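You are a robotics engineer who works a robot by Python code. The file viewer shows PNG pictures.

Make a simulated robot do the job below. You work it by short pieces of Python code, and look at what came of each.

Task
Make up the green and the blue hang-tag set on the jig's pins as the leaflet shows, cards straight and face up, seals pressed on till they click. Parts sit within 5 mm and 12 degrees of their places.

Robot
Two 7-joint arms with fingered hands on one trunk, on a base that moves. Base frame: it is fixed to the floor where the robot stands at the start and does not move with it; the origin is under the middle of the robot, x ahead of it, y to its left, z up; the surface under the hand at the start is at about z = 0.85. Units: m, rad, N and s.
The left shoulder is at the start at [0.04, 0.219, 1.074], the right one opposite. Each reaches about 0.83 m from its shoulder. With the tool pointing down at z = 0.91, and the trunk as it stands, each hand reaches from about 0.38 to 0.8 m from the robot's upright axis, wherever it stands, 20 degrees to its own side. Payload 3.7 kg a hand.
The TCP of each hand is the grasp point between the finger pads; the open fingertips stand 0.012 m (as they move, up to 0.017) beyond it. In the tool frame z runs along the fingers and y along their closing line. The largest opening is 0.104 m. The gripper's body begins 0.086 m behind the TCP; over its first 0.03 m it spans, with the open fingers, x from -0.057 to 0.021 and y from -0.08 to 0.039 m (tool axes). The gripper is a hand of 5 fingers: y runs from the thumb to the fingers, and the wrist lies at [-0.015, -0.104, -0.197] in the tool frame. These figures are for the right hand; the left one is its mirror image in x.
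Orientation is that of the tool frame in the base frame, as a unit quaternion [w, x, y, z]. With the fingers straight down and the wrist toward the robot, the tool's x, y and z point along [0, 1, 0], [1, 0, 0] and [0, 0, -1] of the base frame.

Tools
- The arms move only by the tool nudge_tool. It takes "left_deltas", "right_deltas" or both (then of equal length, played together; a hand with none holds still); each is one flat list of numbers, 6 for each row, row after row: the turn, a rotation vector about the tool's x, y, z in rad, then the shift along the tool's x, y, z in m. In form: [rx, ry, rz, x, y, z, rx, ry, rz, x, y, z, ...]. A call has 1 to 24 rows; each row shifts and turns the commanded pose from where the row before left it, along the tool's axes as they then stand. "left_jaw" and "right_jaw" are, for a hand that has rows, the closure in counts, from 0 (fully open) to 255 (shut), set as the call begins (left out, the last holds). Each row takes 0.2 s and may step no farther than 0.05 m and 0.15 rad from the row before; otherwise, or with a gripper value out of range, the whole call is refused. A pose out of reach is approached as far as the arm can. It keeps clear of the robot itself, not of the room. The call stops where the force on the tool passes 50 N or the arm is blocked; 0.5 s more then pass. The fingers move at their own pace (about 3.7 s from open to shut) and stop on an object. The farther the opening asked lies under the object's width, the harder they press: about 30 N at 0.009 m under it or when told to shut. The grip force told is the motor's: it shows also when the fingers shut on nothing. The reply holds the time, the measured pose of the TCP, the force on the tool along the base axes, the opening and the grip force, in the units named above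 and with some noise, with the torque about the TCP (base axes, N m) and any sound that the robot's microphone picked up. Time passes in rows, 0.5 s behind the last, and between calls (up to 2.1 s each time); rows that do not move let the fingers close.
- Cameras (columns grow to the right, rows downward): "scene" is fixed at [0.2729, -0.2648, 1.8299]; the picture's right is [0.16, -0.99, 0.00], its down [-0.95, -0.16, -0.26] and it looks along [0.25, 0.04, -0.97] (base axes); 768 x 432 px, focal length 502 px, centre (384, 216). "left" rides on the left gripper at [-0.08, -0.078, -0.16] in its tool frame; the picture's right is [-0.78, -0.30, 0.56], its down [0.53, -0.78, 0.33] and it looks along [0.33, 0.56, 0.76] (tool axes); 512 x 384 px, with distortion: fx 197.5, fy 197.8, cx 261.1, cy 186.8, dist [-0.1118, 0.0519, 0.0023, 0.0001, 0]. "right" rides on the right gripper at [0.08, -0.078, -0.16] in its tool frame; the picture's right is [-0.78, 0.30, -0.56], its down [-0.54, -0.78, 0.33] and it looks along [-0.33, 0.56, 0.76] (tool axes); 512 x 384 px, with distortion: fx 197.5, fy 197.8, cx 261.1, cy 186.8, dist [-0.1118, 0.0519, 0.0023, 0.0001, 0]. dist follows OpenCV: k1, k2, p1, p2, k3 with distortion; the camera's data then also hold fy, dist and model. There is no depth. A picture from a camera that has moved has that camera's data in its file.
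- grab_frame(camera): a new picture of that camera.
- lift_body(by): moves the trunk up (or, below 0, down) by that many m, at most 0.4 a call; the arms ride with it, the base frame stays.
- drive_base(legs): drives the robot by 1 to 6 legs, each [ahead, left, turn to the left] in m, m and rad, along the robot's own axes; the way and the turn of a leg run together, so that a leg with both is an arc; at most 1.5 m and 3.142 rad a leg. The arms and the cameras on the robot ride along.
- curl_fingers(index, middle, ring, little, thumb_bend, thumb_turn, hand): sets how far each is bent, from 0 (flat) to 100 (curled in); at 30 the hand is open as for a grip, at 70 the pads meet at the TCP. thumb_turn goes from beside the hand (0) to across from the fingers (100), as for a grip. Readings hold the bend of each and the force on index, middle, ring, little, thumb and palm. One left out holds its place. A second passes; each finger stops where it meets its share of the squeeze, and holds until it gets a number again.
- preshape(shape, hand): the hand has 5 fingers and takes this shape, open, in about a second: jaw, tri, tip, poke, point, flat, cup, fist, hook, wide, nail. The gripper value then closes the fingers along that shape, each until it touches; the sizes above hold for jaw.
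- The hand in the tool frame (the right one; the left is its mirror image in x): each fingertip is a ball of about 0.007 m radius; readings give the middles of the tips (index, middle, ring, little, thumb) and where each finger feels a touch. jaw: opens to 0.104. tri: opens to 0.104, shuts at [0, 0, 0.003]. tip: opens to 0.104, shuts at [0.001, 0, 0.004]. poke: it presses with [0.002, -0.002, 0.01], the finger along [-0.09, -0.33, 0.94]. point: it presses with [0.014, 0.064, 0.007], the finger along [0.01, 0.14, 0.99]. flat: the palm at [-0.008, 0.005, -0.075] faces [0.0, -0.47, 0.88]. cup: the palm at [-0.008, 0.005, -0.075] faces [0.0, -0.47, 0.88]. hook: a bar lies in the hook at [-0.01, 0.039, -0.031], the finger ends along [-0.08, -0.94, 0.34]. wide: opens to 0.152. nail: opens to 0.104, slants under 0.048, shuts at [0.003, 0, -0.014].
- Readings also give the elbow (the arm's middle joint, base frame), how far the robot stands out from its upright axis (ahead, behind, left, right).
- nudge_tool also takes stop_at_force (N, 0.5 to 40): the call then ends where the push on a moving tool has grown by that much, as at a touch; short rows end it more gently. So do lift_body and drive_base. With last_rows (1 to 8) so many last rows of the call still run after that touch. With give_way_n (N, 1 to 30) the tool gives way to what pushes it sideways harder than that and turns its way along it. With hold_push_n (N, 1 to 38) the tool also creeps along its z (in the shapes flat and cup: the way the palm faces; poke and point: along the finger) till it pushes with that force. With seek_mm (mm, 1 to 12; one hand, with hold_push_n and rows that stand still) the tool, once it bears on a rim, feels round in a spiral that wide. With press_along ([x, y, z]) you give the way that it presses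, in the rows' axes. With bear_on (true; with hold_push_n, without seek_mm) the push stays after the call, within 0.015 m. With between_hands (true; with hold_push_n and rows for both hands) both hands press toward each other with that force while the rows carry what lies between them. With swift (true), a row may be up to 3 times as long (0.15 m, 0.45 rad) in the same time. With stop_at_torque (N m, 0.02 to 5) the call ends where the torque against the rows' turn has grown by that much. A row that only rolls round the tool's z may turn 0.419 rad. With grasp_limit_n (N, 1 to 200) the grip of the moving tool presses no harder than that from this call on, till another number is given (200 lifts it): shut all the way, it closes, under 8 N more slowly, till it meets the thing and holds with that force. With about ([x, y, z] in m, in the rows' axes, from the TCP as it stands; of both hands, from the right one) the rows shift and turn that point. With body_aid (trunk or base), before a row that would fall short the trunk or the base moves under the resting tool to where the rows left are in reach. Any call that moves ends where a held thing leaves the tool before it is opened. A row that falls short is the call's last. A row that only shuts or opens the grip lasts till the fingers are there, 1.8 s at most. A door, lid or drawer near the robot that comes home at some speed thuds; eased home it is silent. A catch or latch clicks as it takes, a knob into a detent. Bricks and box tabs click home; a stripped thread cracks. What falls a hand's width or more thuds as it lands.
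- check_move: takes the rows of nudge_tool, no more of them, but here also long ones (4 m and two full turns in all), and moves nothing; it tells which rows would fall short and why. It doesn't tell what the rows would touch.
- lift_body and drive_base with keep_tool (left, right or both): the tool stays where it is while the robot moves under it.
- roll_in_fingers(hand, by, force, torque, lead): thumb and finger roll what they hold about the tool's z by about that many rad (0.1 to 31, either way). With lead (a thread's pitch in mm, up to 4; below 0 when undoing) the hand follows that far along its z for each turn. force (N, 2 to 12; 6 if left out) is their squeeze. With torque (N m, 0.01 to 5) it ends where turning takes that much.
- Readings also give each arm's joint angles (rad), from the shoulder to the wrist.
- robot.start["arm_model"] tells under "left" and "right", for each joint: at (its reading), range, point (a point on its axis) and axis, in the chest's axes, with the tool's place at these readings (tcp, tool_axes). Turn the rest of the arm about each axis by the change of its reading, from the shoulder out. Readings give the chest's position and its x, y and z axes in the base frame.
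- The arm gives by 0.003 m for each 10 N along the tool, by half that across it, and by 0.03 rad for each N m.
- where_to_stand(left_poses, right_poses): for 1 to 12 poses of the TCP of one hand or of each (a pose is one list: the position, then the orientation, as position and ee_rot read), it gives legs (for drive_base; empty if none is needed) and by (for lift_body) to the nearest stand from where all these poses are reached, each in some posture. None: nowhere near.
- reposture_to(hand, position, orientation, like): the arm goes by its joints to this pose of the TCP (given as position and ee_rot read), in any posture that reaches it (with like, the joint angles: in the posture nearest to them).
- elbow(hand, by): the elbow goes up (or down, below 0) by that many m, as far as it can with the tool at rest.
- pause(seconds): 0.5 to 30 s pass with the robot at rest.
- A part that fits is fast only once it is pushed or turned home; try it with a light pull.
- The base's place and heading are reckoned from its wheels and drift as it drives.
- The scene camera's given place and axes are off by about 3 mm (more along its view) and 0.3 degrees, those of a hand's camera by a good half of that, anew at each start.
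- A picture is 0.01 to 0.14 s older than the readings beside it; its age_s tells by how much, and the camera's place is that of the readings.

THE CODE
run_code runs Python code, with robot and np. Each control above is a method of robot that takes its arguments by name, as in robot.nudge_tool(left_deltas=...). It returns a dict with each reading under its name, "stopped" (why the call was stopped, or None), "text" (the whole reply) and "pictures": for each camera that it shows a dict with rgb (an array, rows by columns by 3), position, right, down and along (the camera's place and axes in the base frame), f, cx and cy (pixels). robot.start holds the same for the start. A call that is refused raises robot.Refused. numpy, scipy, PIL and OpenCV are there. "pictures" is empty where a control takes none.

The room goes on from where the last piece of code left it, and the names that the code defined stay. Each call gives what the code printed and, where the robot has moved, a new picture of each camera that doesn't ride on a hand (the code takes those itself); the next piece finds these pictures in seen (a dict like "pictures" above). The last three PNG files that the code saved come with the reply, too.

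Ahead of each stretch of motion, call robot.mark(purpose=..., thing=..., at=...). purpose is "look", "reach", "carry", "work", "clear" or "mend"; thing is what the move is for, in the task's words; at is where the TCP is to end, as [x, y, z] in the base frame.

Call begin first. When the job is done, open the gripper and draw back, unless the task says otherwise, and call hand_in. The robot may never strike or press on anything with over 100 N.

Request:
begin()

```text
The code runs in /workdir/runs/start0.
t: 0.0
left_position: [0.5759, -0.0063, 1.1037]
left_ee_rot: [-0.001, 0.707, 0.707, 0.0]
left_ft_force: [-0.2, 0.5, -0.8]
left_moment: [-0.01, -0.01, -0.02]
left_width: 0.1034
left_gripper_force: 0.0
left_shape: jaw
left_bend: [30.0, 30.0, 30.0, 30.0, 30.0, 97.0]
left_finger forces: [0.0, 0.0, 0.1, 0.0, 0.0, 0.0]
left_fingertips: [[-0.0059, 0.0577, 0.0028], [0.0112, 0.0593, 0.0042], [0.028, 0.0602, 0.0004], [0.0427, 0.0565, -0.0187], [0.0002, -0.0594, 0.0014]]
left_joint angles: [1.955, 0.154, -1.393, 1.185, -1.861, 1.595, -2.136]
left_elbow: [0.3357, 0.2498, 1.1953]
right_position: [0.3359, -0.3428, 1.1551]
right_ee_rot: [-0.001, 0.707, 0.707, 0.001]
right_ft_force: [0.1, 0.6, 1.3]
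right_moment: [-0.03, 0.01, -0.01]
right_width: 0.1036
right_gripper_force: 0.0
right_shape: jaw
right_bend: [30.0, 30.0, 30.0, 30.0, 30.0, 97.0]
right_finger forces: [0.0, 0.0, 0.1, 0.0, 0.0, 0.0]
right_fingertips: [[0.0062, 0.0586, 0.0037], [-0.0108, 0.0593, 0.004], [-0.0282, 0.0587, -0.0006], [-0.0434, 0.0575, -0.0195], [-0.0006, -0.0591, 0.0017]]
right_joint angles: [1.929, 1.262, -0.85, 1.993, 1.677, -2.012, 0.724]
right_elbow: [0.1368, -0.5144, 1.1285]
trunk travel left (down, up): [-0.312, 0.16]
robot x, y, heading: [0.0011, 0.0022, 0.002]
stands out: [0.652, 0.393, 0.317, 0.592]
chest position: [0.0022, -0.0008, 1.074]
chest axes: [[1.0, 0.0, -0.0015], [0.0, 1.0, 0.0018], [0.0015, -0.0018, 1.0]]
at 0 s; pictures: scene
```

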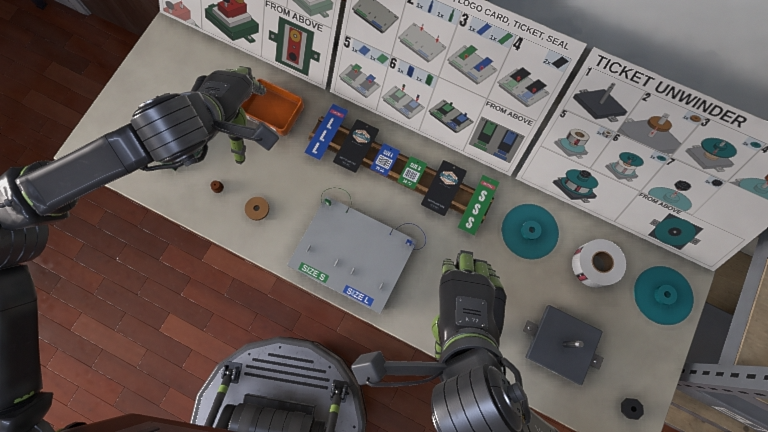

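```python
from PIL import Image
import cv2, json
print(robot.start.keys())
print(json.dumps(robot.start['arm_model'],default=lambda o:np.array(o).tolist()))
P={}
for c in ['scene','left','right']:
    r=robot.grab_frame(camera=c)
    p=r['pictures'][c]; P[c]=p
    print(c,{k:v for k,v in p.items() if k!='rgb'})
def save(im,name,box=None,s=1):
    if box: im=im[box[1]:box[3],box[0]:box[2]]
    im=cv2.resize(im,None,fx=s,fy=s,interpolation=cv2.INTER_CUBIC)
    Image.fromarray(im).save(name)
save(P['scene']['rgb'],'a.png',(320,0,600,190),5)
save(P['left']['rgb'],'b.png',None,2)
save(P['right']['rgb'],'c.png',None,2)
```

```text
dict_keys(['stopped', 'text', 't', 'left_position', 'left_ee_rot', 'left_ft_force', 'left_moment', 'left_width', 'left_gripper_force', 'left_shape', 'left_bend', 'left_finger forces', 'left_fingertips', 'left_joint angles', 'left_elbow', 'right_position', 'right_ee_rot', 'right_ft_force', 'right_moment', 'right_width', 'right_gripper_force', 'right_shape', 'right_bend', 'right_finger forces', 'right_fingertips', 'right_joint angles', 'right_elbow', 'trunk travel left (down, up)', 'robot x, y, heading', 'stands out', 'chest position', 'chest axes', 'pictures', 'arm_model'])
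{"left": {"at": [1.95529, 0.15411, -1.3933, 1.18525, -1.86104, 1.59593, -2.13681], "range": [[-1.15192, 2.96706], [-0.40143, 2.56563], [-2.56563, 2.56563], [0.03491, 2.51327], [-2.86234, 2.86234], [-2.00713, 2.00713], [-3.00197, 3.00197]], "point": [[0.0384, 0.1525, 0.0004], [0.0384, 0.2211, 0.0003], [0.1255, 0.2357, 0.0356], [0.3303, 0.2505, 0.1226], [0.3853, 0.1817, 0.1602], [0.4674, 0.0139, 0.229], [0.5006, 0.0138, 0.1852]], "axis": [[0.0, -1.0, 0.0018], [-0.3764, 0.0017, 0.9265], [-0.9155, -0.1541, -0.3717], [0.3956, -0.1762, -0.9014], [-0.4124, 0.8429, -0.3457], [0.6731, 0.5376, 0.5079], [-0.6034, 0.0021, 0.7975]], "slides": [false, false, false, false, false, false, false], "tcp": [0.5722, -0.0016, 0.032], "tool_axes": [[0.0, 1.0, -0.0026], [1.0, 0.0, 0.002], [0.002, -0.0026, -1.0]]}, "right": {"at": [1.92894, 1.26135, -0.85032, 1.99369, 1.67796, -2.01236, 0.72414], "range": [[-1.15192, 2.96706], [-0.40143, 2.56563], [-2.56563, 2.56563], [0.03491, 2.51327], [-2.86234, 2.86234], [-2.00713, 2.00713], [-3.00197, 3.00197]], "point": [[0.0384, -0.1487, 0.0009], [0.0384, -0.2172, 0.001], [0.0655, -0.3078, 0.0114], [0.1376, -0.5147, 0.053], [0.1728, -0.4738, 0.1321], [0.229, -0.3542, 0.281], [0.2622, -0.3543, 0.2372]], "axis": [[0.0, -1.0, 0.0018], [0.3519, -0.0017, -0.936], [0.2851, -0.9523, 0.1089], [-0.8527, -0.2001, 0.4826], [0.2823, 0.601, 0.7478], [0.5284, -0.7479, 0.4017], [0.6033, -0.0021, -0.7975]], "slides": [false, false, false, false, false, false, false], "tcp": [0.3338, -0.3397, 0.0839], "tool_axes": [[-0.0001, 1.0, -0.0026], [1.0, 0.0001, 0.0019], [0.0019, -0.0026, -1.0]]}}
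scene {'position': array([ 0.2729, -0.2648,  1.8299]), 'right': array([ 0.1606, -0.987 ,  0.    ]), 'down': array([-0.954 , -0.1553, -0.2566]), 'along': array([ 0.2533,  0.0412, -0.9665]), 'f': 502.3, 'cx': 384.0, 'cy': 216.0, 'age_s': 0.053}
left {'position': array([ 0.4989, -0.0856,  1.2633]), 'right': array([-0.2961, -0.7761, -0.5568]), 'down': array([-0.7769,  0.5349, -0.3323]), 'along': array([ 0.5557,  0.3341, -0.7613]), 'f': 197.5, 'cx': 261.1, 'cy': 186.8, 'fy': 197.8, 'dist': array([-1.118e-01,  5.190e-02,  2.300e-03,  1.000e-04,  0.000e+00]), 'model': 'radial', 'age_s': 0.054}
right {'position': array([ 0.2615, -0.2626,  1.3156]), 'right': array([ 0.2962, -0.777 ,  0.5555]), 'down': array([-0.7779, -0.5337, -0.3317]), 'along': array([ 0.5542, -0.3339, -0.7626]), 'f': 197.5, 'cx': 261.1, 'cy': 186.8, 'fy': 197.8, 'dist': array([-1.118e-01,  5.190e-02,  2.300e-03,  1.000e-04,  0.000e+00]), 'model': 'radial', 'age_s': 0.028}
at 0 s; pictures: a.png, b.png, c.png
```

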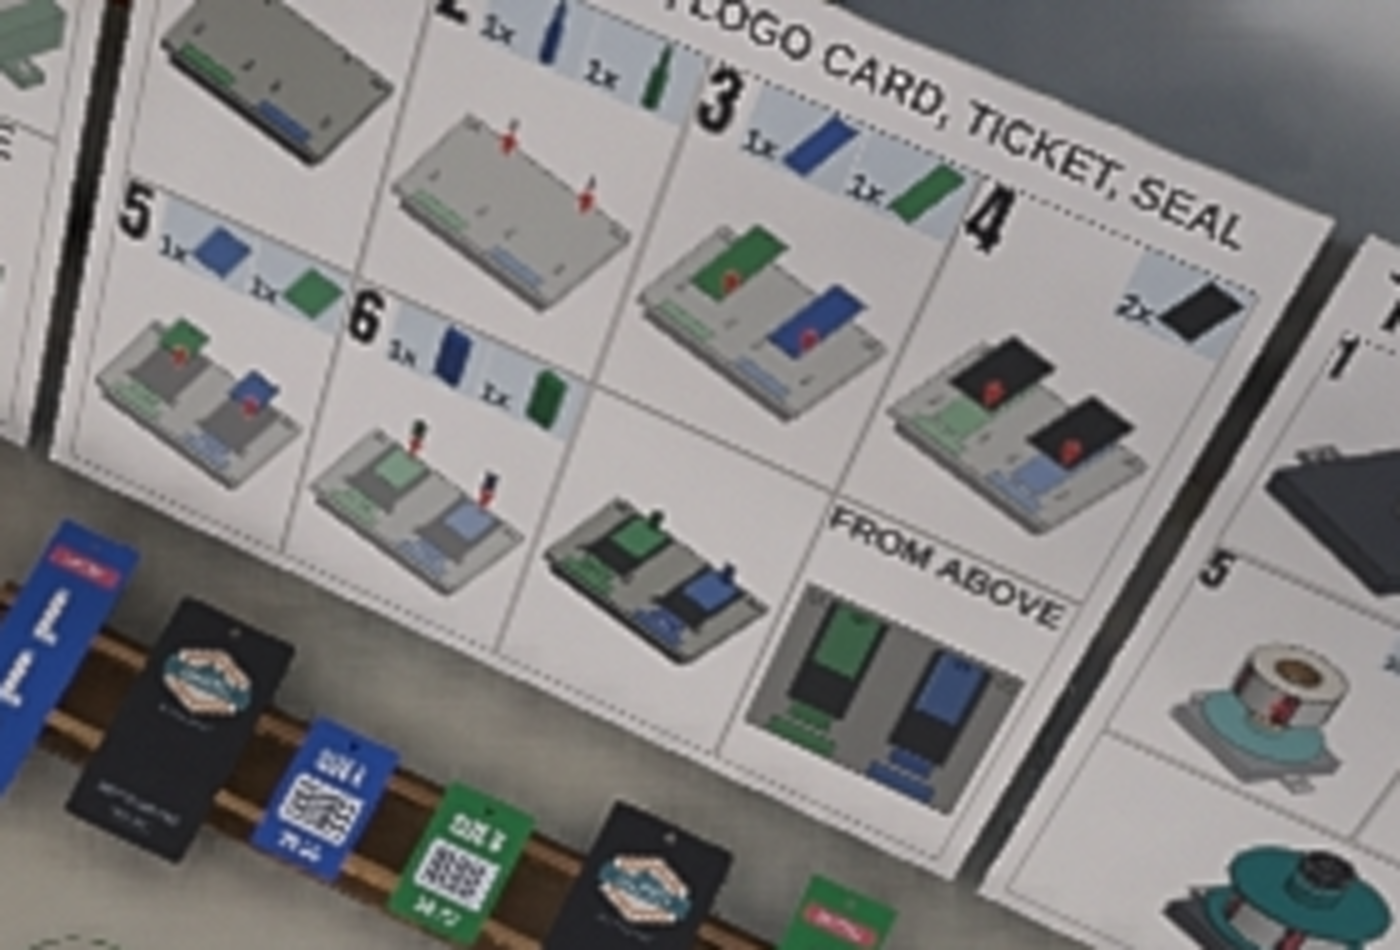

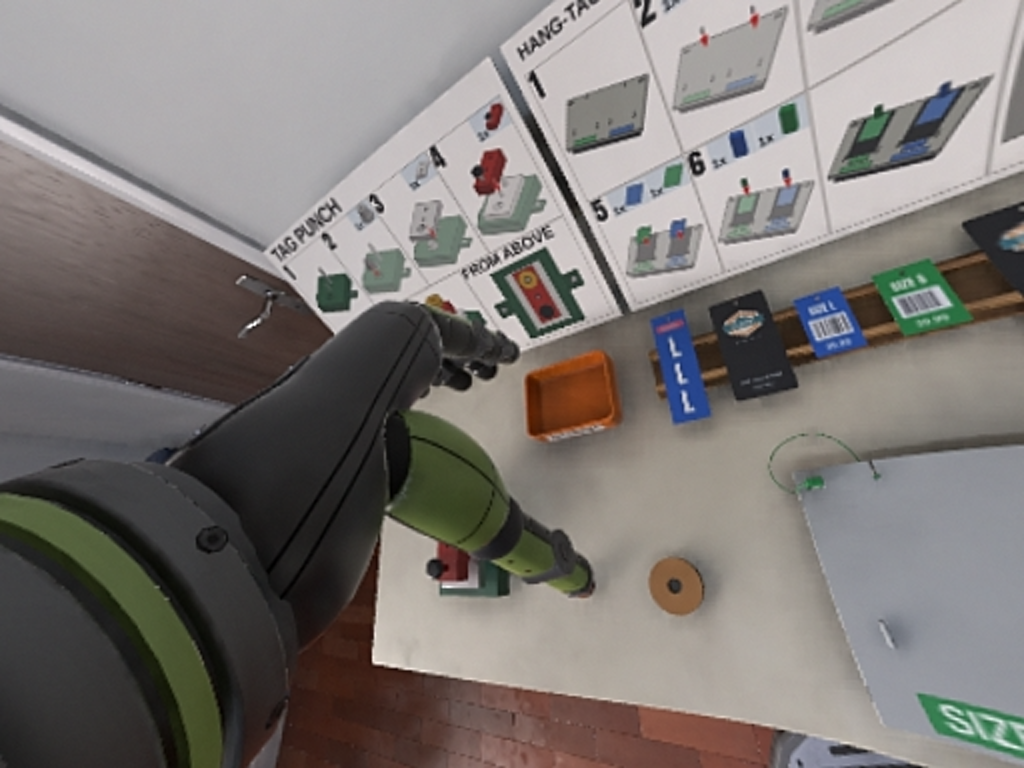

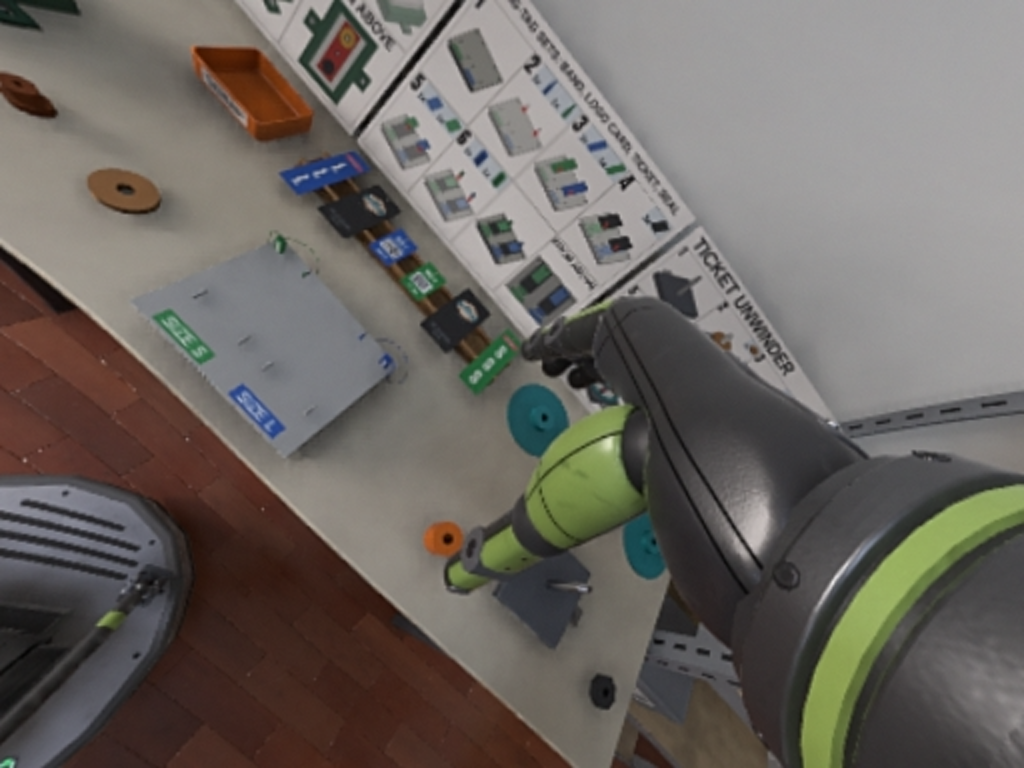

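```python
def grab(c,n=1):
    ims=[]
    for i in range(n):
        r=robot.grab_frame(camera=c); p=r['pictures'][c]; ims.append(p['rgb'].astype(float))
    p=dict(p); p['rgb']=np.clip(np.mean(ims,0)+0.5,0,255).astype(np.uint8); p['r']=r
    return p
for c in ['scene','left','right']:
    P[c]=grab(c,8)
    print(P[c]['r'].get('t'))
P0=dict(P)
save(P['scene']['rgb'],'a.png',(280,170,440,320),7)
save(P['scene']['rgb'],'b.png',(295,90,515,250),6)
save(P['left']['rgb'],'c.png',(360,190,512,384),6)
```

```text
None
None
None
at 0 s; pictures: a.png, b.png, c.png
```

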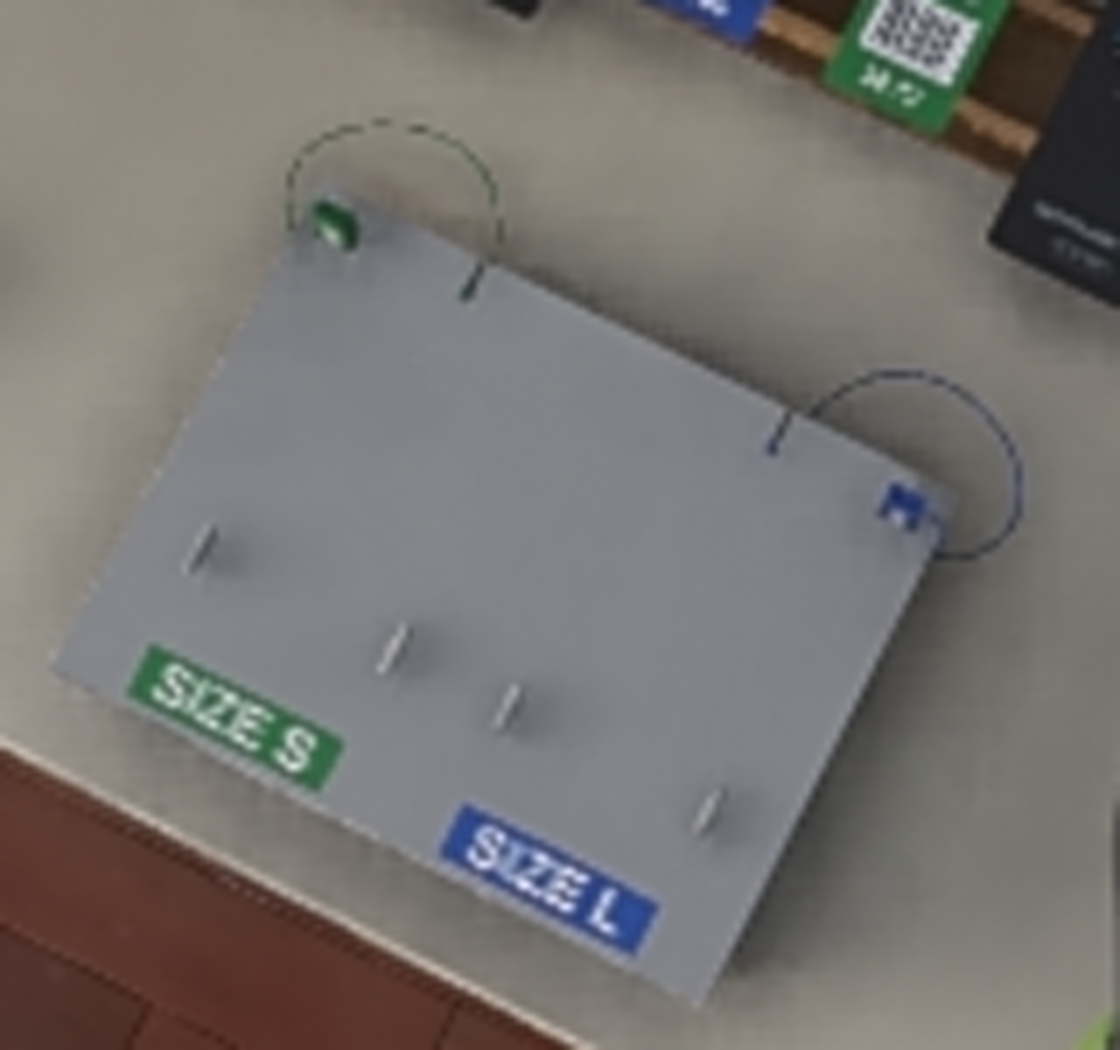

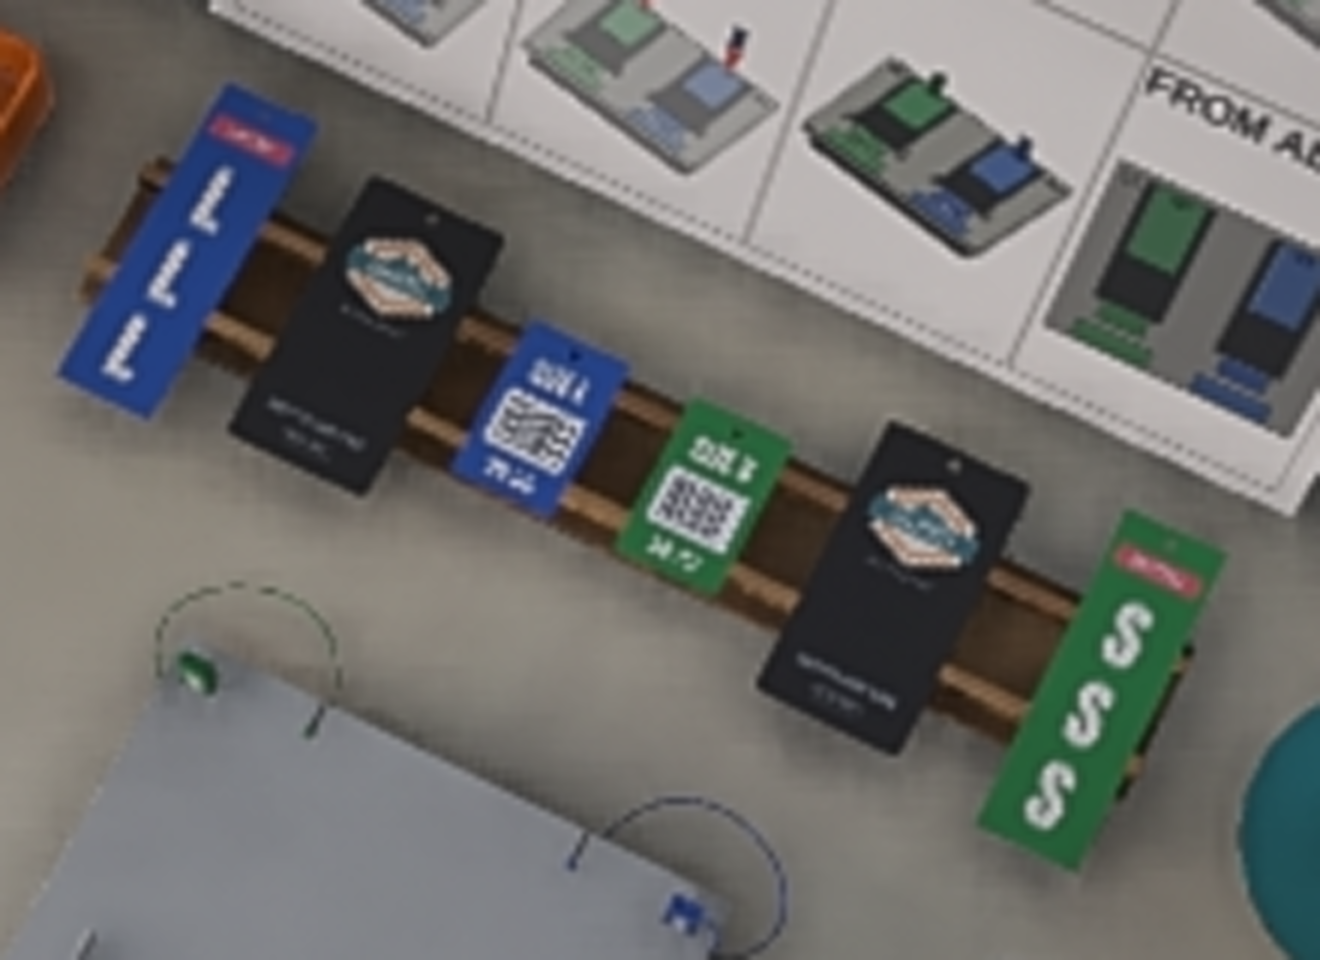

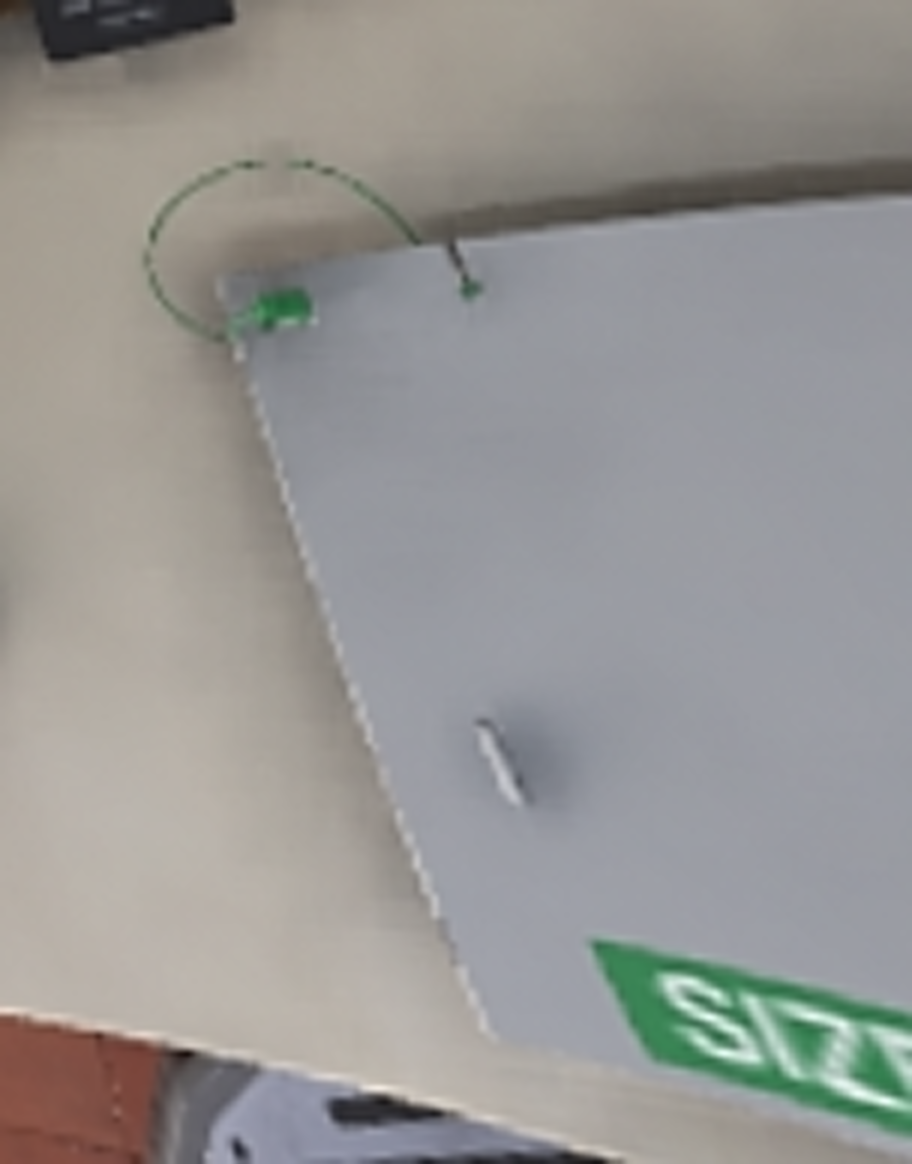

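```python
save(P['right']['rgb'],'a.png',(60,105,215,240),8)
save(P['right']['rgb'],'b.png',(130,65,275,205),8)
save(P['left']['rgb'],'c.png',(310,90,512,225),7)
```

```text
at 0 s; pictures: a.png, b.png, c.png
```

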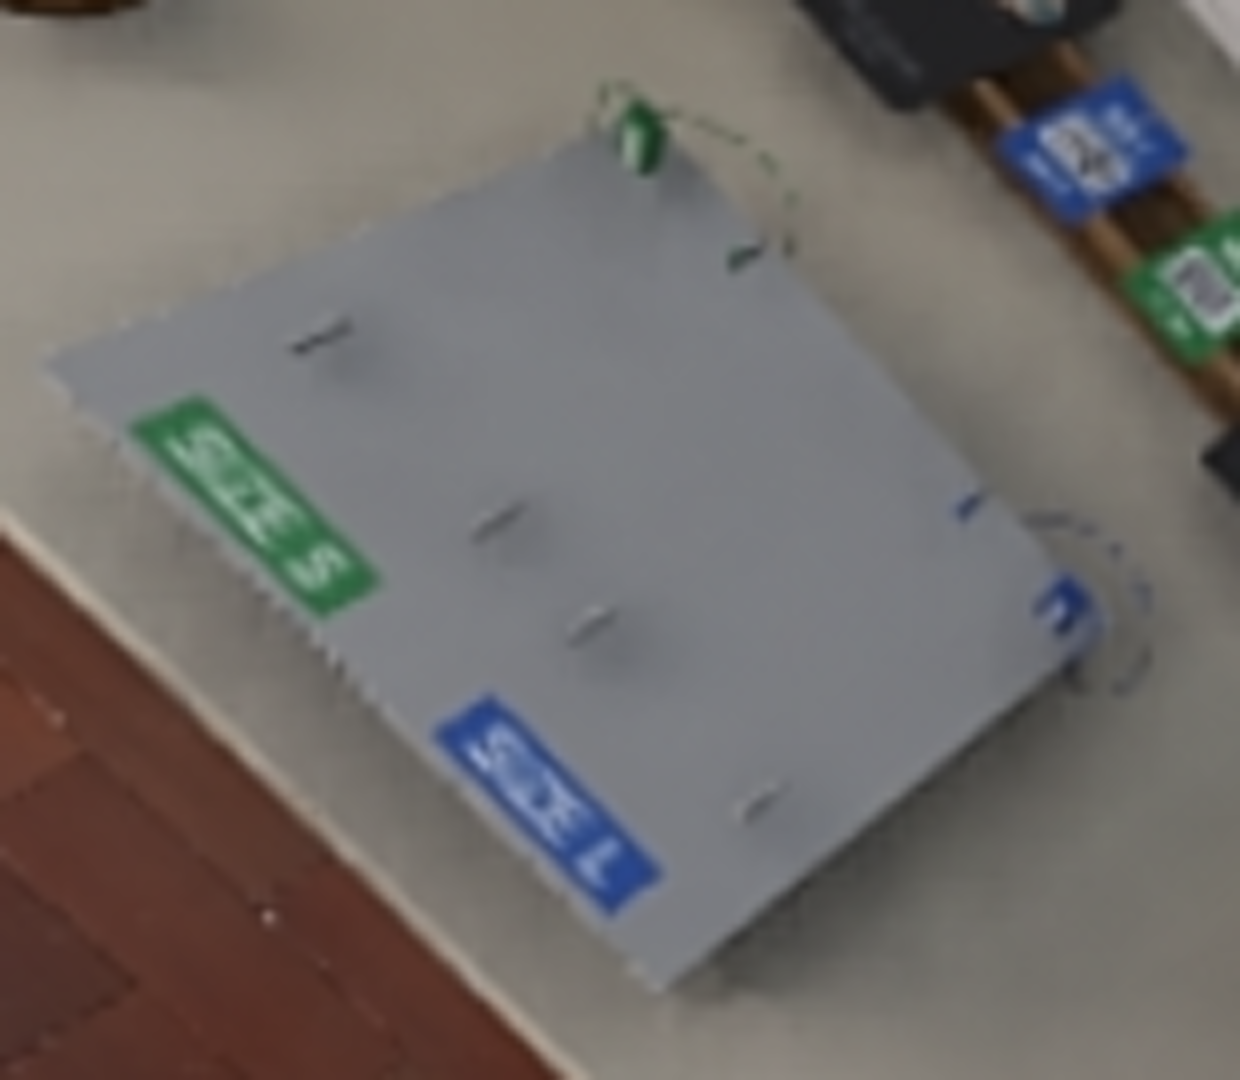

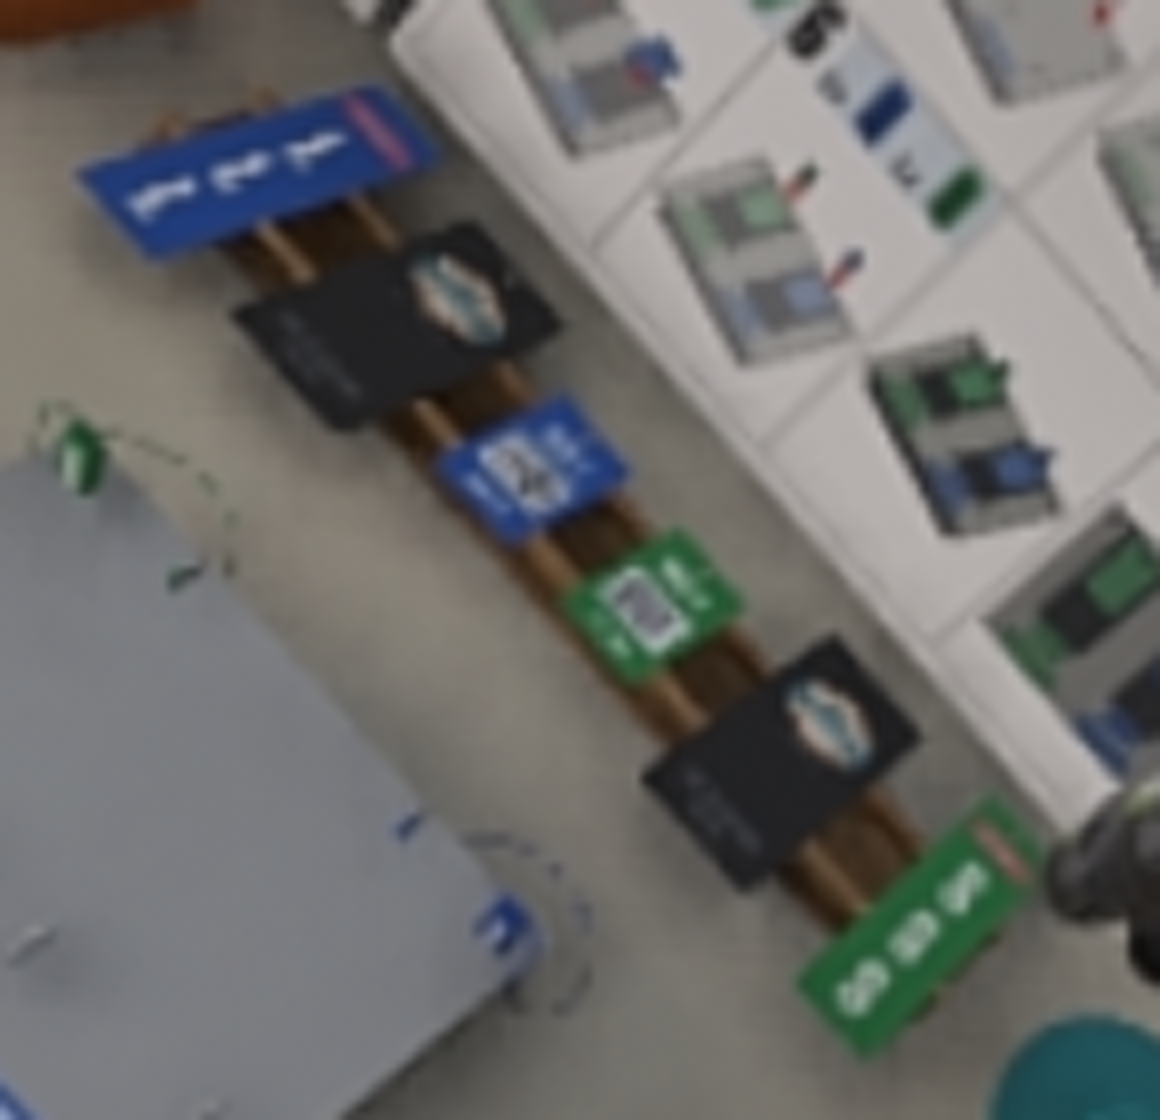

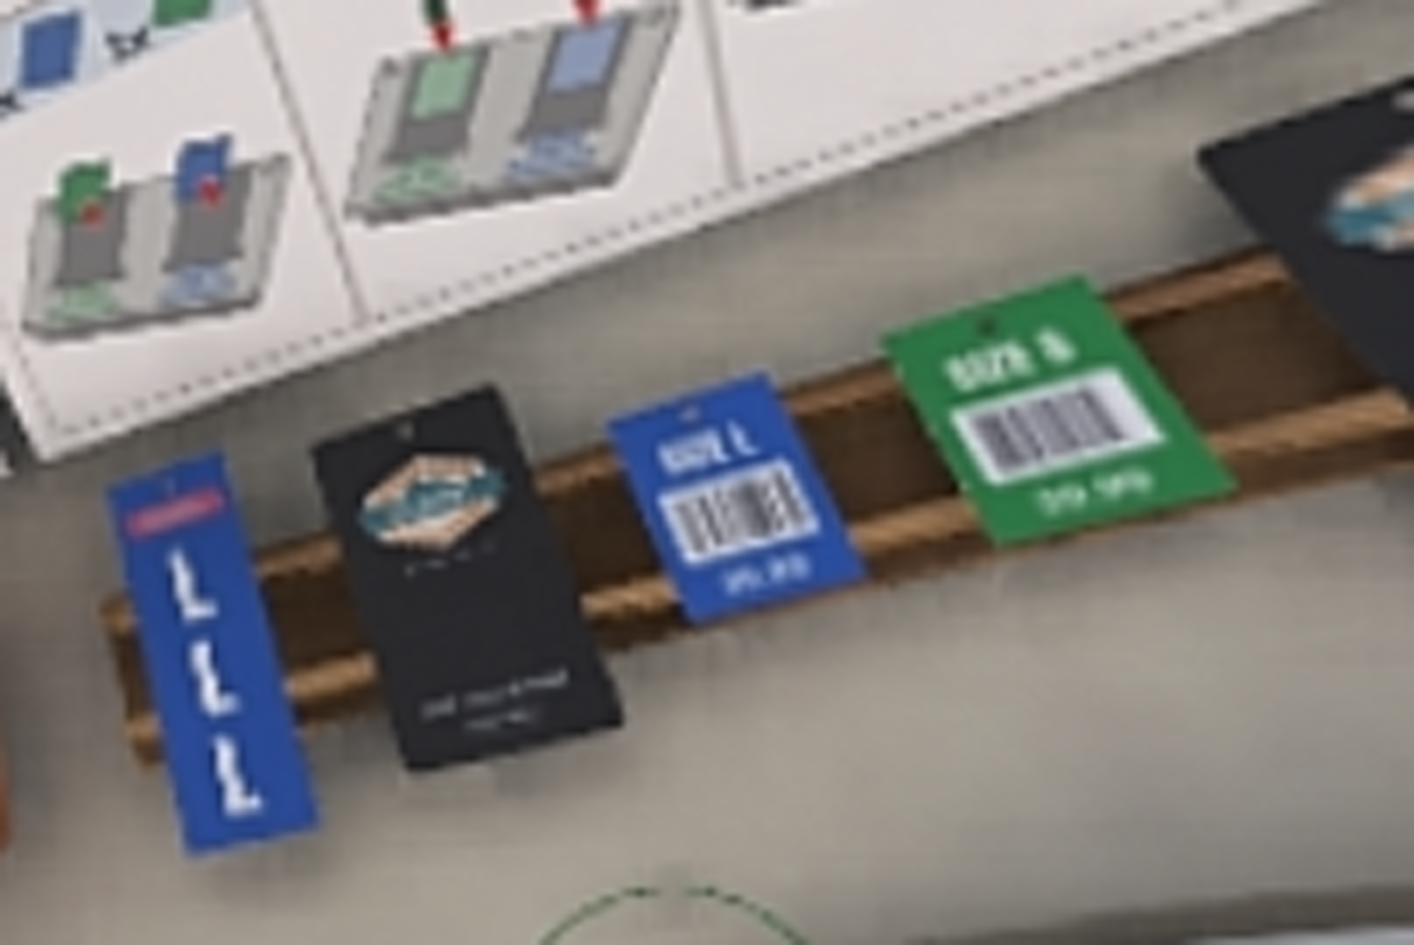

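```python
save(P['left']['rgb'],'a.png',(260,0,512,160),6)
save(P['scene']['rgb'],'b.png',(420,90,540,175),11)
save(P['scene']['rgb'],'c.png',(335,0,475,125),9)
```

```text
at 0 s; pictures: a.png, b.png, c.png
```

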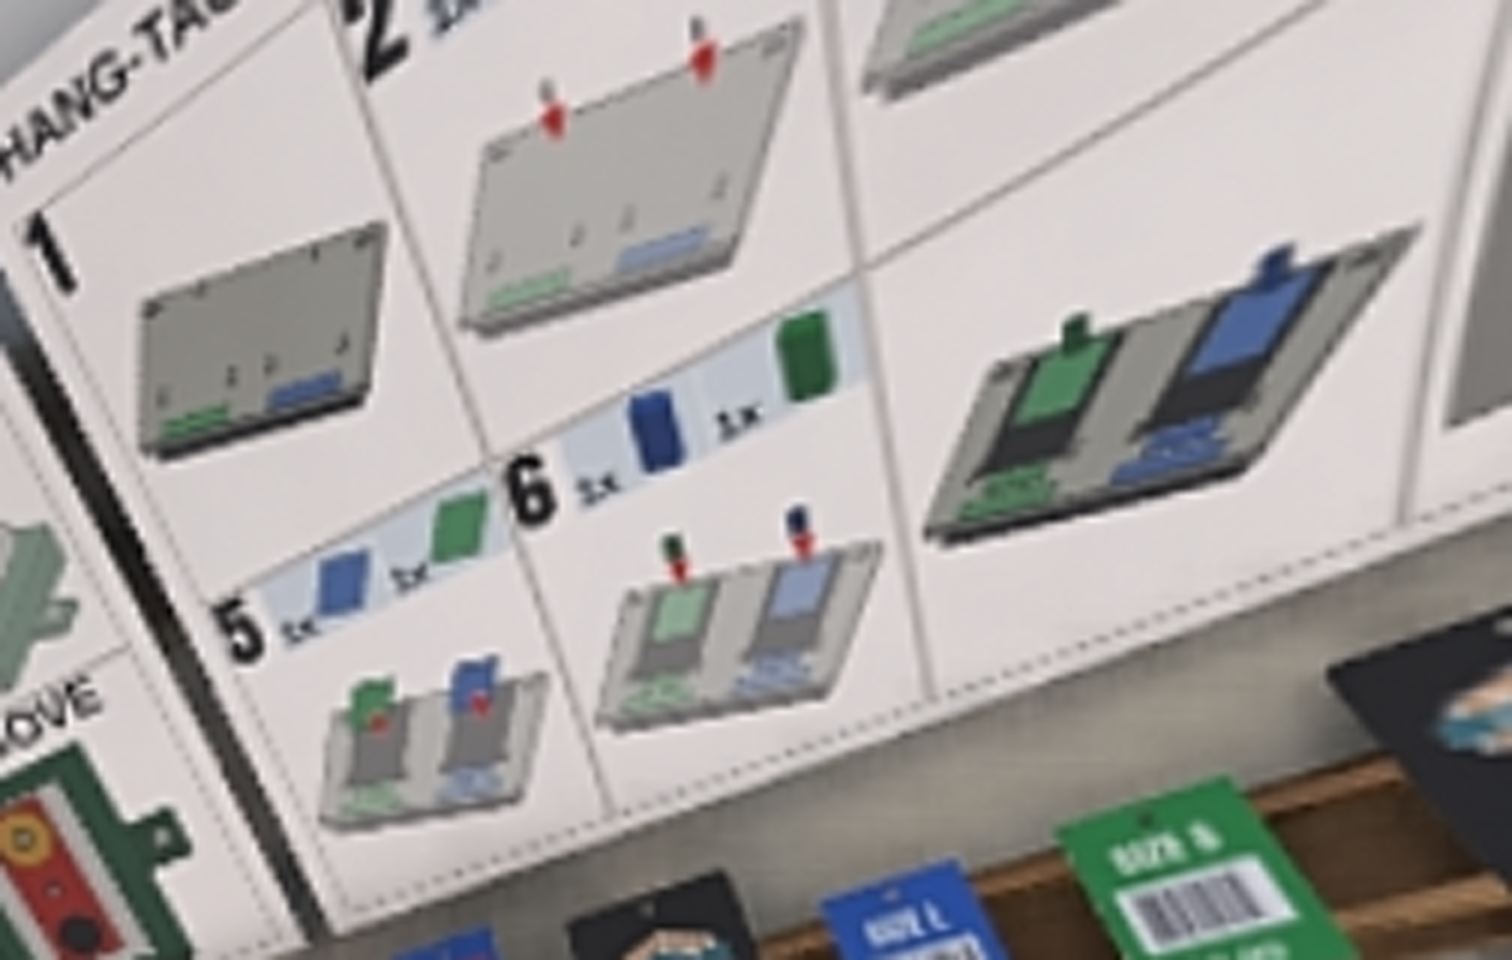

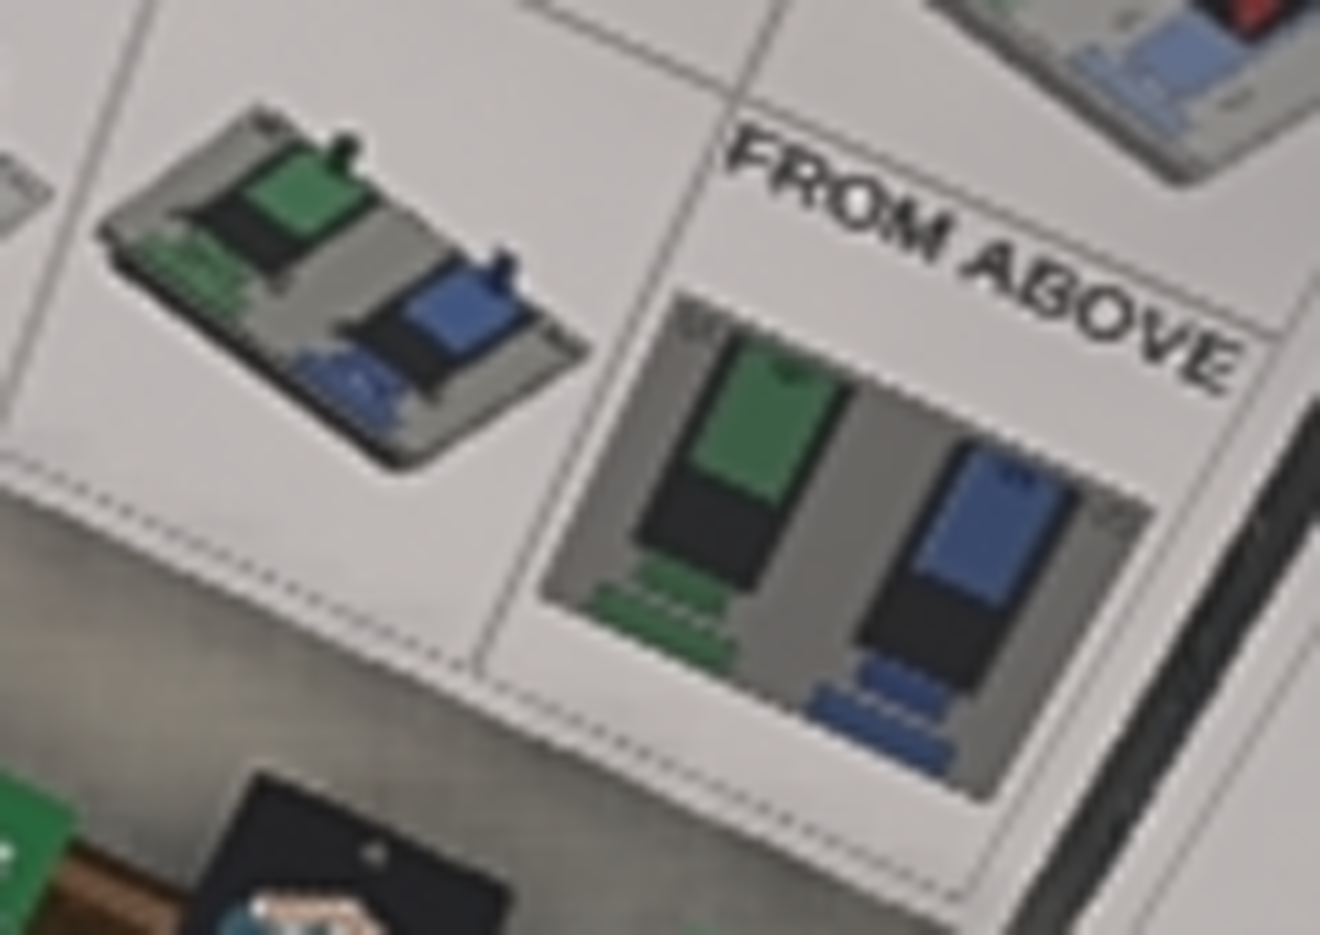

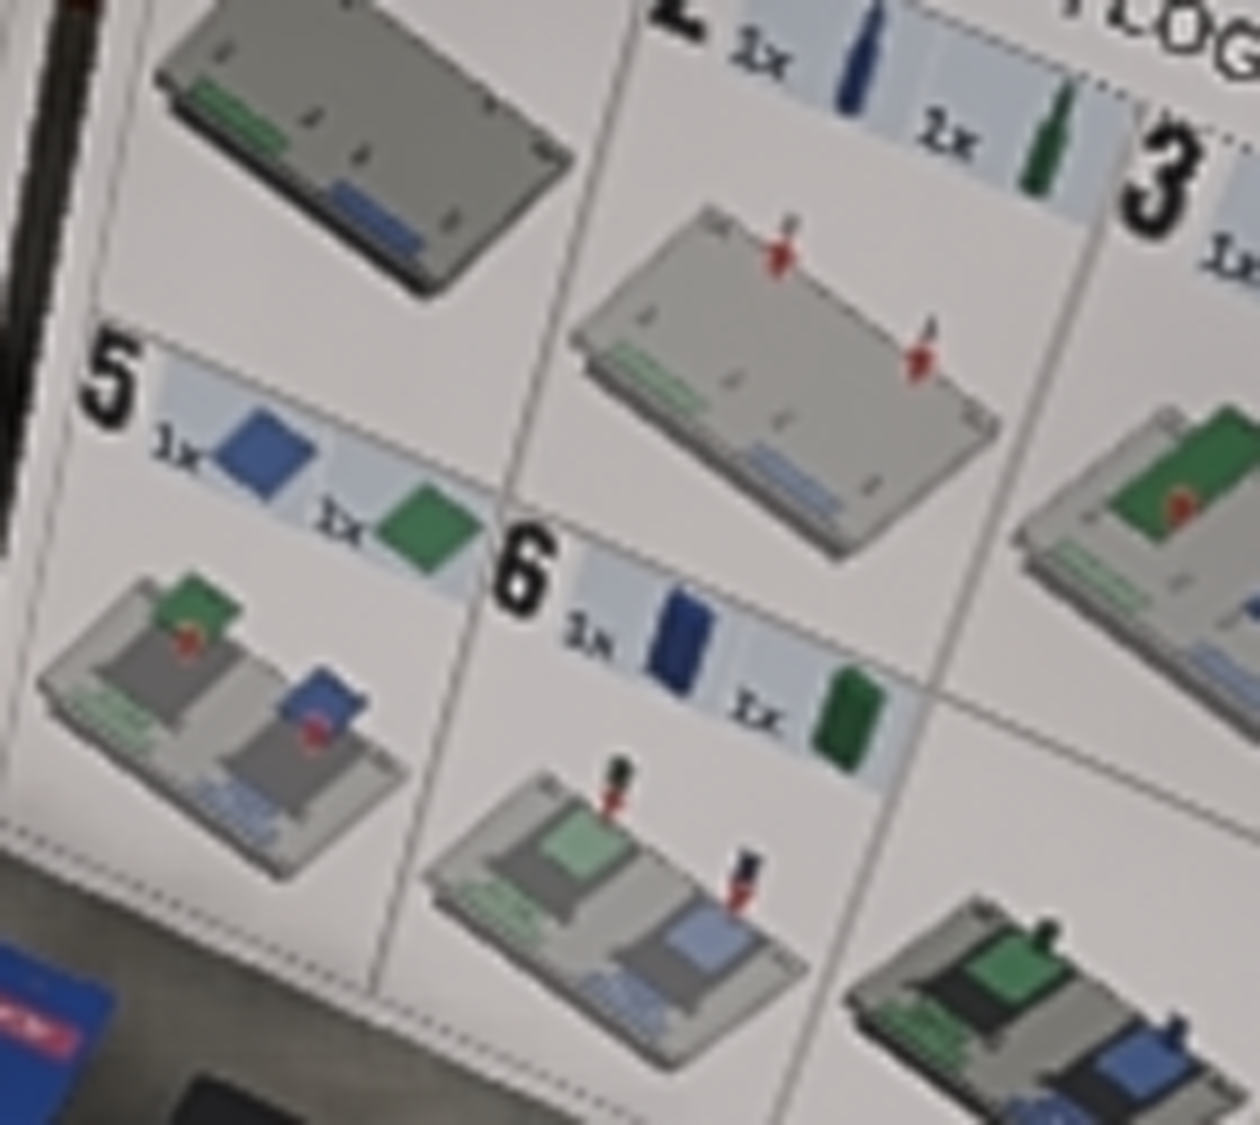

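```python
from scipy.spatial.transform import Rotation as Rot
np.set_printoptions(precision=4,suppress=True,linewidth=160)
def camR(p):
    M=np.array([p['right'],p['down'],p['along']]).T
    u,s,vt=np.linalg.svd(M); return u@vt
def K(p): return np.array([[p['f'],0,p['cx']],[0,p.get('fy',p['f']),p['cy']],[0,0,1.]])
def D(p): return np.array(p.get('dist',np.zeros(5)),float)
def ray(p,uv):
    x=cv2.undistortPointsIter(np.array([[uv]],float),K(p),D(p),None,None,(cv2.TERM_CRITERIA_COUNT|cv2.TERM_CRITERIA_EPS,100,1e-10))[0,0]
    d=camR(p)@np.array([x[0],x[1],1]); return np.array(p['position']),d/np.linalg.norm(d)
def proj(p,X):
    X=np.atleast_2d(X).astype(float)
    c=(X-np.array(p['position']))@camR(p)
    x=c[:,0]/c[:,2]; y=c[:,1]/c[:,2]; k1,k2,p1,p2,k3=D(p); r2=x*x+y*y
    g=1+k1*r2+k2*r2*r2+k3*r2**3
    xd=x*g+2*p1*x*y+p2*(r2+2*x*x); yd=y*g+p1*(r2+2*y*y)+2*p2*x*y
    return np.c_[xd*p['f']+p['cx'],yd*p.get('fy',p['f'])+p['cy']]
def onz(p,uv,z):
    o,d=ray(p,uv); return o+d*(z-o[2])/d[2]
def tri(obs):
    A=np.zeros((3,3));b=np.zeros(3)
    for p,uv in obs:
        o,d=ray(p,uv);M=np.eye(3)-np.outer(d,d);A+=M;b+=M@o
    X=np.linalg.solve(A,b)
    return X,[np.round(proj(p,X)[0]-uv,1).tolist() for p,uv in obs]
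S,L,Rr=P0['scene'],P0['left'],P0['right']
sa=lambda x,y:(S,np.array([280+x/7,170+y/7]))
sb=lambda x,y:(S,np.array([295+x/6,90+y/6]))
lc=lambda x,y:(L,np.array([360+x/6,190+y/6]))
ld=lambda x,y:(L,np.array([310+x/7,90+y/7]))
ra=lambda x,y:(Rr,np.array([60+x/8,105+y/8]))
rb=lambda x,y:(Rr,np.array([130+x/8,65+y/8]))
pts={
'jigNL':[sa(52,665),lc(490,1037),ra(45,365)],
'jigNR':[sa(702,1005),ra(660,993)],
'jigFL':[sa(325,186),lc(215,275)],
'jigFR':[sa(958,500),ra(1112,630)],
'labS_FL':[sa(152,645),lc(590,938),ra(200,394)],
'labS_NL':[sa(126,695),lc(655,1063),ra(128,428)],
'pinG_base':[sa(466,296),lc(471,291),ra(733,264)],
'pinG_top':[sa(484,264),lc(450,241),ra(762,251)],
'pinB_base':[sa(772,451),ra(961,514)],
'pinB_top':[sa(790,412),ra(984,495)],
'sealG':[sa(336,225),lc(286,307),ra(641,138)],
'sealB':[sa(902,506),ra(1063,603)],
'peg1b':[sa(192,572),lc(522,803),ra(293,351)],
'peg1t':[sa(215,526),lc(483,720),ra(352,326)],
'bandB_FL':[sb(230,83),ld(105,487),rb(383,86)],
'bandB_FR':[sb(319,122),ld(221,450),rb(441,160)],
'bandB_NL':[sb(58,375),ld(188,857),rb(78,174)],
'bandB_NR':[sb(148,420),ld(322,826),rb(152,262)],
'logo1_FL':[sb(372,175),ld(310,447),rb(472,219)],
'logo1_FR':[sb(505,235),ld(493,383),rb(564,324)],
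'logo1_NL':[sb(229,430),ld(410,774),rb(233,317)],
'logo1_NR':[sb(364,497),ld(626,724),rb(342,434)],
'tickB_FL':[sb(535,320),ld(606,418),rb(568,393)],
'tickB_FR':[sb(631,364),ld(767,370),rb(633,474)],
'tickB_NL':[sb(452,470),ld(693,625),rb(436,463)],
'tickB_NR':[sb(551,519),ld(868,577),rb(512,546)],
'tickG_FL':[sb(696,396),ld(879,335),rb(680,528)],
'tickG_FR':[sb(794,441),ld(1084,274),rb(747,606)],
'tickG_NL':[sb(615,549),ld(999,548),rb(562,604)],
'tickG_NR':[sb(715,597),ld(1239,487),rb(635,686)],
'logo2_FL':[sb(891,420),ld(1197,152),rb(836,634)],
'logo2_FR':[sb(1030,484),rb(921,737)],
'logo2_NL':[sb(756,686),rb(640,777)],
'logo2_NR':[sb(897,756),rb(746,893)],
'bandG_FL':[sb(1129,509),rb(994,797)],
'bandG_NL':[sb(977,825),rb(797,985)],
'bandG_NR':[sb(1077,873),rb(864,1060)],
}
T0={}
for k,o in pts.items():
    X,e=tri(o);T0[k]=X;print(k,X,e)
```

```text
jigNL [ 0.3953 -0.0623  0.8842] [[1.6, 0.8], [-2.0, -0.2], [-0.7, -0.8]]
jigNR [ 0.3364 -0.2487  0.8648] [[0.7, 0.0], [-0.6, -0.3]]
jigFL [ 0.5399 -0.109   0.895 ] [[0.6, -0.6], [-0.0, 1.1]]
jigFR [ 0.481  -0.297   0.8823] [[1.0, 0.3], [-0.7, -0.6]]
labS_FL [ 0.4058 -0.0883  0.8863] [[1.7, 0.2], [-1.9, 1.4], [0.0, -0.5]]
labS_NL [ 0.3908 -0.0839  0.8865] [[1.5, 0.4], [-2.0, 0.7], [-0.2, -0.6]]
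pinG_base [ 0.5146 -0.154   0.8866] [[1.2, 0.8], [-1.3, 0.9], [0.3, -0.7]]
pinG_top [ 0.5254 -0.1573  0.8845] [[1.3, 0.6], [-1.4, 1.7], [0.6, -0.8]]
pinB_base [ 0.4871 -0.2436  0.8811] [[0.7, 0.1], [-0.5, -0.3]]
pinB_top [ 0.5007 -0.246   0.8733] [[0.4, 0.0], [-0.3, -0.2]]
sealG [ 0.5267 -0.1166  0.8963] [[1.5, 0.7], [-1.5, 1.3], [0.3, -0.7]]
sealB [ 0.4751 -0.2811  0.8917] [[0.6, 0.2], [-0.4, -0.3]]
peg1b [ 0.4261 -0.0946  0.8872] [[1.3, 0.7], [-1.7, 0.7], [0.1, -0.7]]
peg1t [ 0.4397 -0.0985  0.8864] [[1.5, 0.7], [-1.7, 0.6], [-0.1, -0.8]]
bandB_FL [ 0.7486 -0.0819  0.8682] [[1.2, 0.4], [-0.6, 0.4], [-0.2, -0.4]]
bandB_FR [ 0.7361 -0.1158  0.8696] [[1.1, 1.3], [-1.3, 0.6], [0.5, -0.4]]
bandB_NL [ 0.6304 -0.0446  0.8686] [[1.2, 0.7], [-1.0, 0.0], [-0.3, -0.4]]
bandB_NR [ 0.6183 -0.0791  0.8702] [[1.5, 1.0], [-1.4, 0.6], [0.1, -0.6]]
logo1_FL [ 0.7193 -0.1374  0.8708] [[1.0, 1.0], [-1.0, 0.4], [0.2, -0.4]]
logo1_FR [ 0.703  -0.1862  0.873 ] [[0.7, 1.1], [-1.1, 0.6], [0.5, -0.5]]
logo1_NL [ 0.6197 -0.1063  0.8689] [[1.4, 0.9], [-1.1, 0.3], [-0.2, -0.6]]
logo1_NR [ 0.6022 -0.1558  0.8734] [[1.2, 0.7], [-0.8, 0.3], [-0.2, -0.6]]
tickB_FL [ 0.6748 -0.2016  0.8737] [[0.9, 0.5], [-0.5, 0.6], [0.0, -0.5]]
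tickB_FR [ 0.6634 -0.2364  0.8732] [[0.8, 0.9], [-1.0, 0.8], [0.3, -0.6]]
tickB_NL [ 0.6165 -0.1831  0.8715] [[1.1, 1.0], [-1.0, 0.2], [-0.1, -0.7]]
tickB_NR [ 0.6053 -0.2185  0.8723] [[1.0, 0.5], [-0.6, 0.6], [-0.1, -0.6]]
tickG_FL [ 0.6566 -0.2599  0.8716] [[0.9, 0.7], [-0.7, 0.8], [0.1, -0.6]]
tickG_FR [ 0.6449 -0.2948  0.8724] [[0.7, 0.9], [-1.1, 0.8], [0.3, -0.6]]
tickG_NL [ 0.5982 -0.2417  0.8712] [[1.2, 0.8], [-0.7, 0.3], [-0.3, -0.7]]
tickG_NR [ 0.5869 -0.2769  0.8723] [[1.0, 0.5], [-0.7, 0.9], [-0.0, -0.7]]
logo2_FL [ 0.6582 -0.3265  0.8725] [[0.9, 0.7], [-0.7, 0.4], [-0.1, -0.6]]
logo2_FR [ 0.647  -0.3752  0.8647] [[0.3, 0.1], [-0.2, -0.2]]
logo2_NL [ 0.5616 -0.2943  0.8639] [[0.7, 0.2], [-0.4, -0.4]]
logo2_NR [ 0.5436 -0.3434  0.8689] [[0.6, 0.3], [-0.4, -0.4]]
bandG_FL [ 0.642  -0.4097  0.8675] [[0.7, 0.4], [-0.3, -0.4]]
bandG_NL [ 0.524  -0.3724  0.8701] [[0.7, 0.4], [-0.4, -0.5]]
bandG_NR [ 0.5139 -0.4057  0.8689] [[0.2, 0.2], [-0.1, -0.2]]
at 0 s; pictures: none, as the robot has not moved
```

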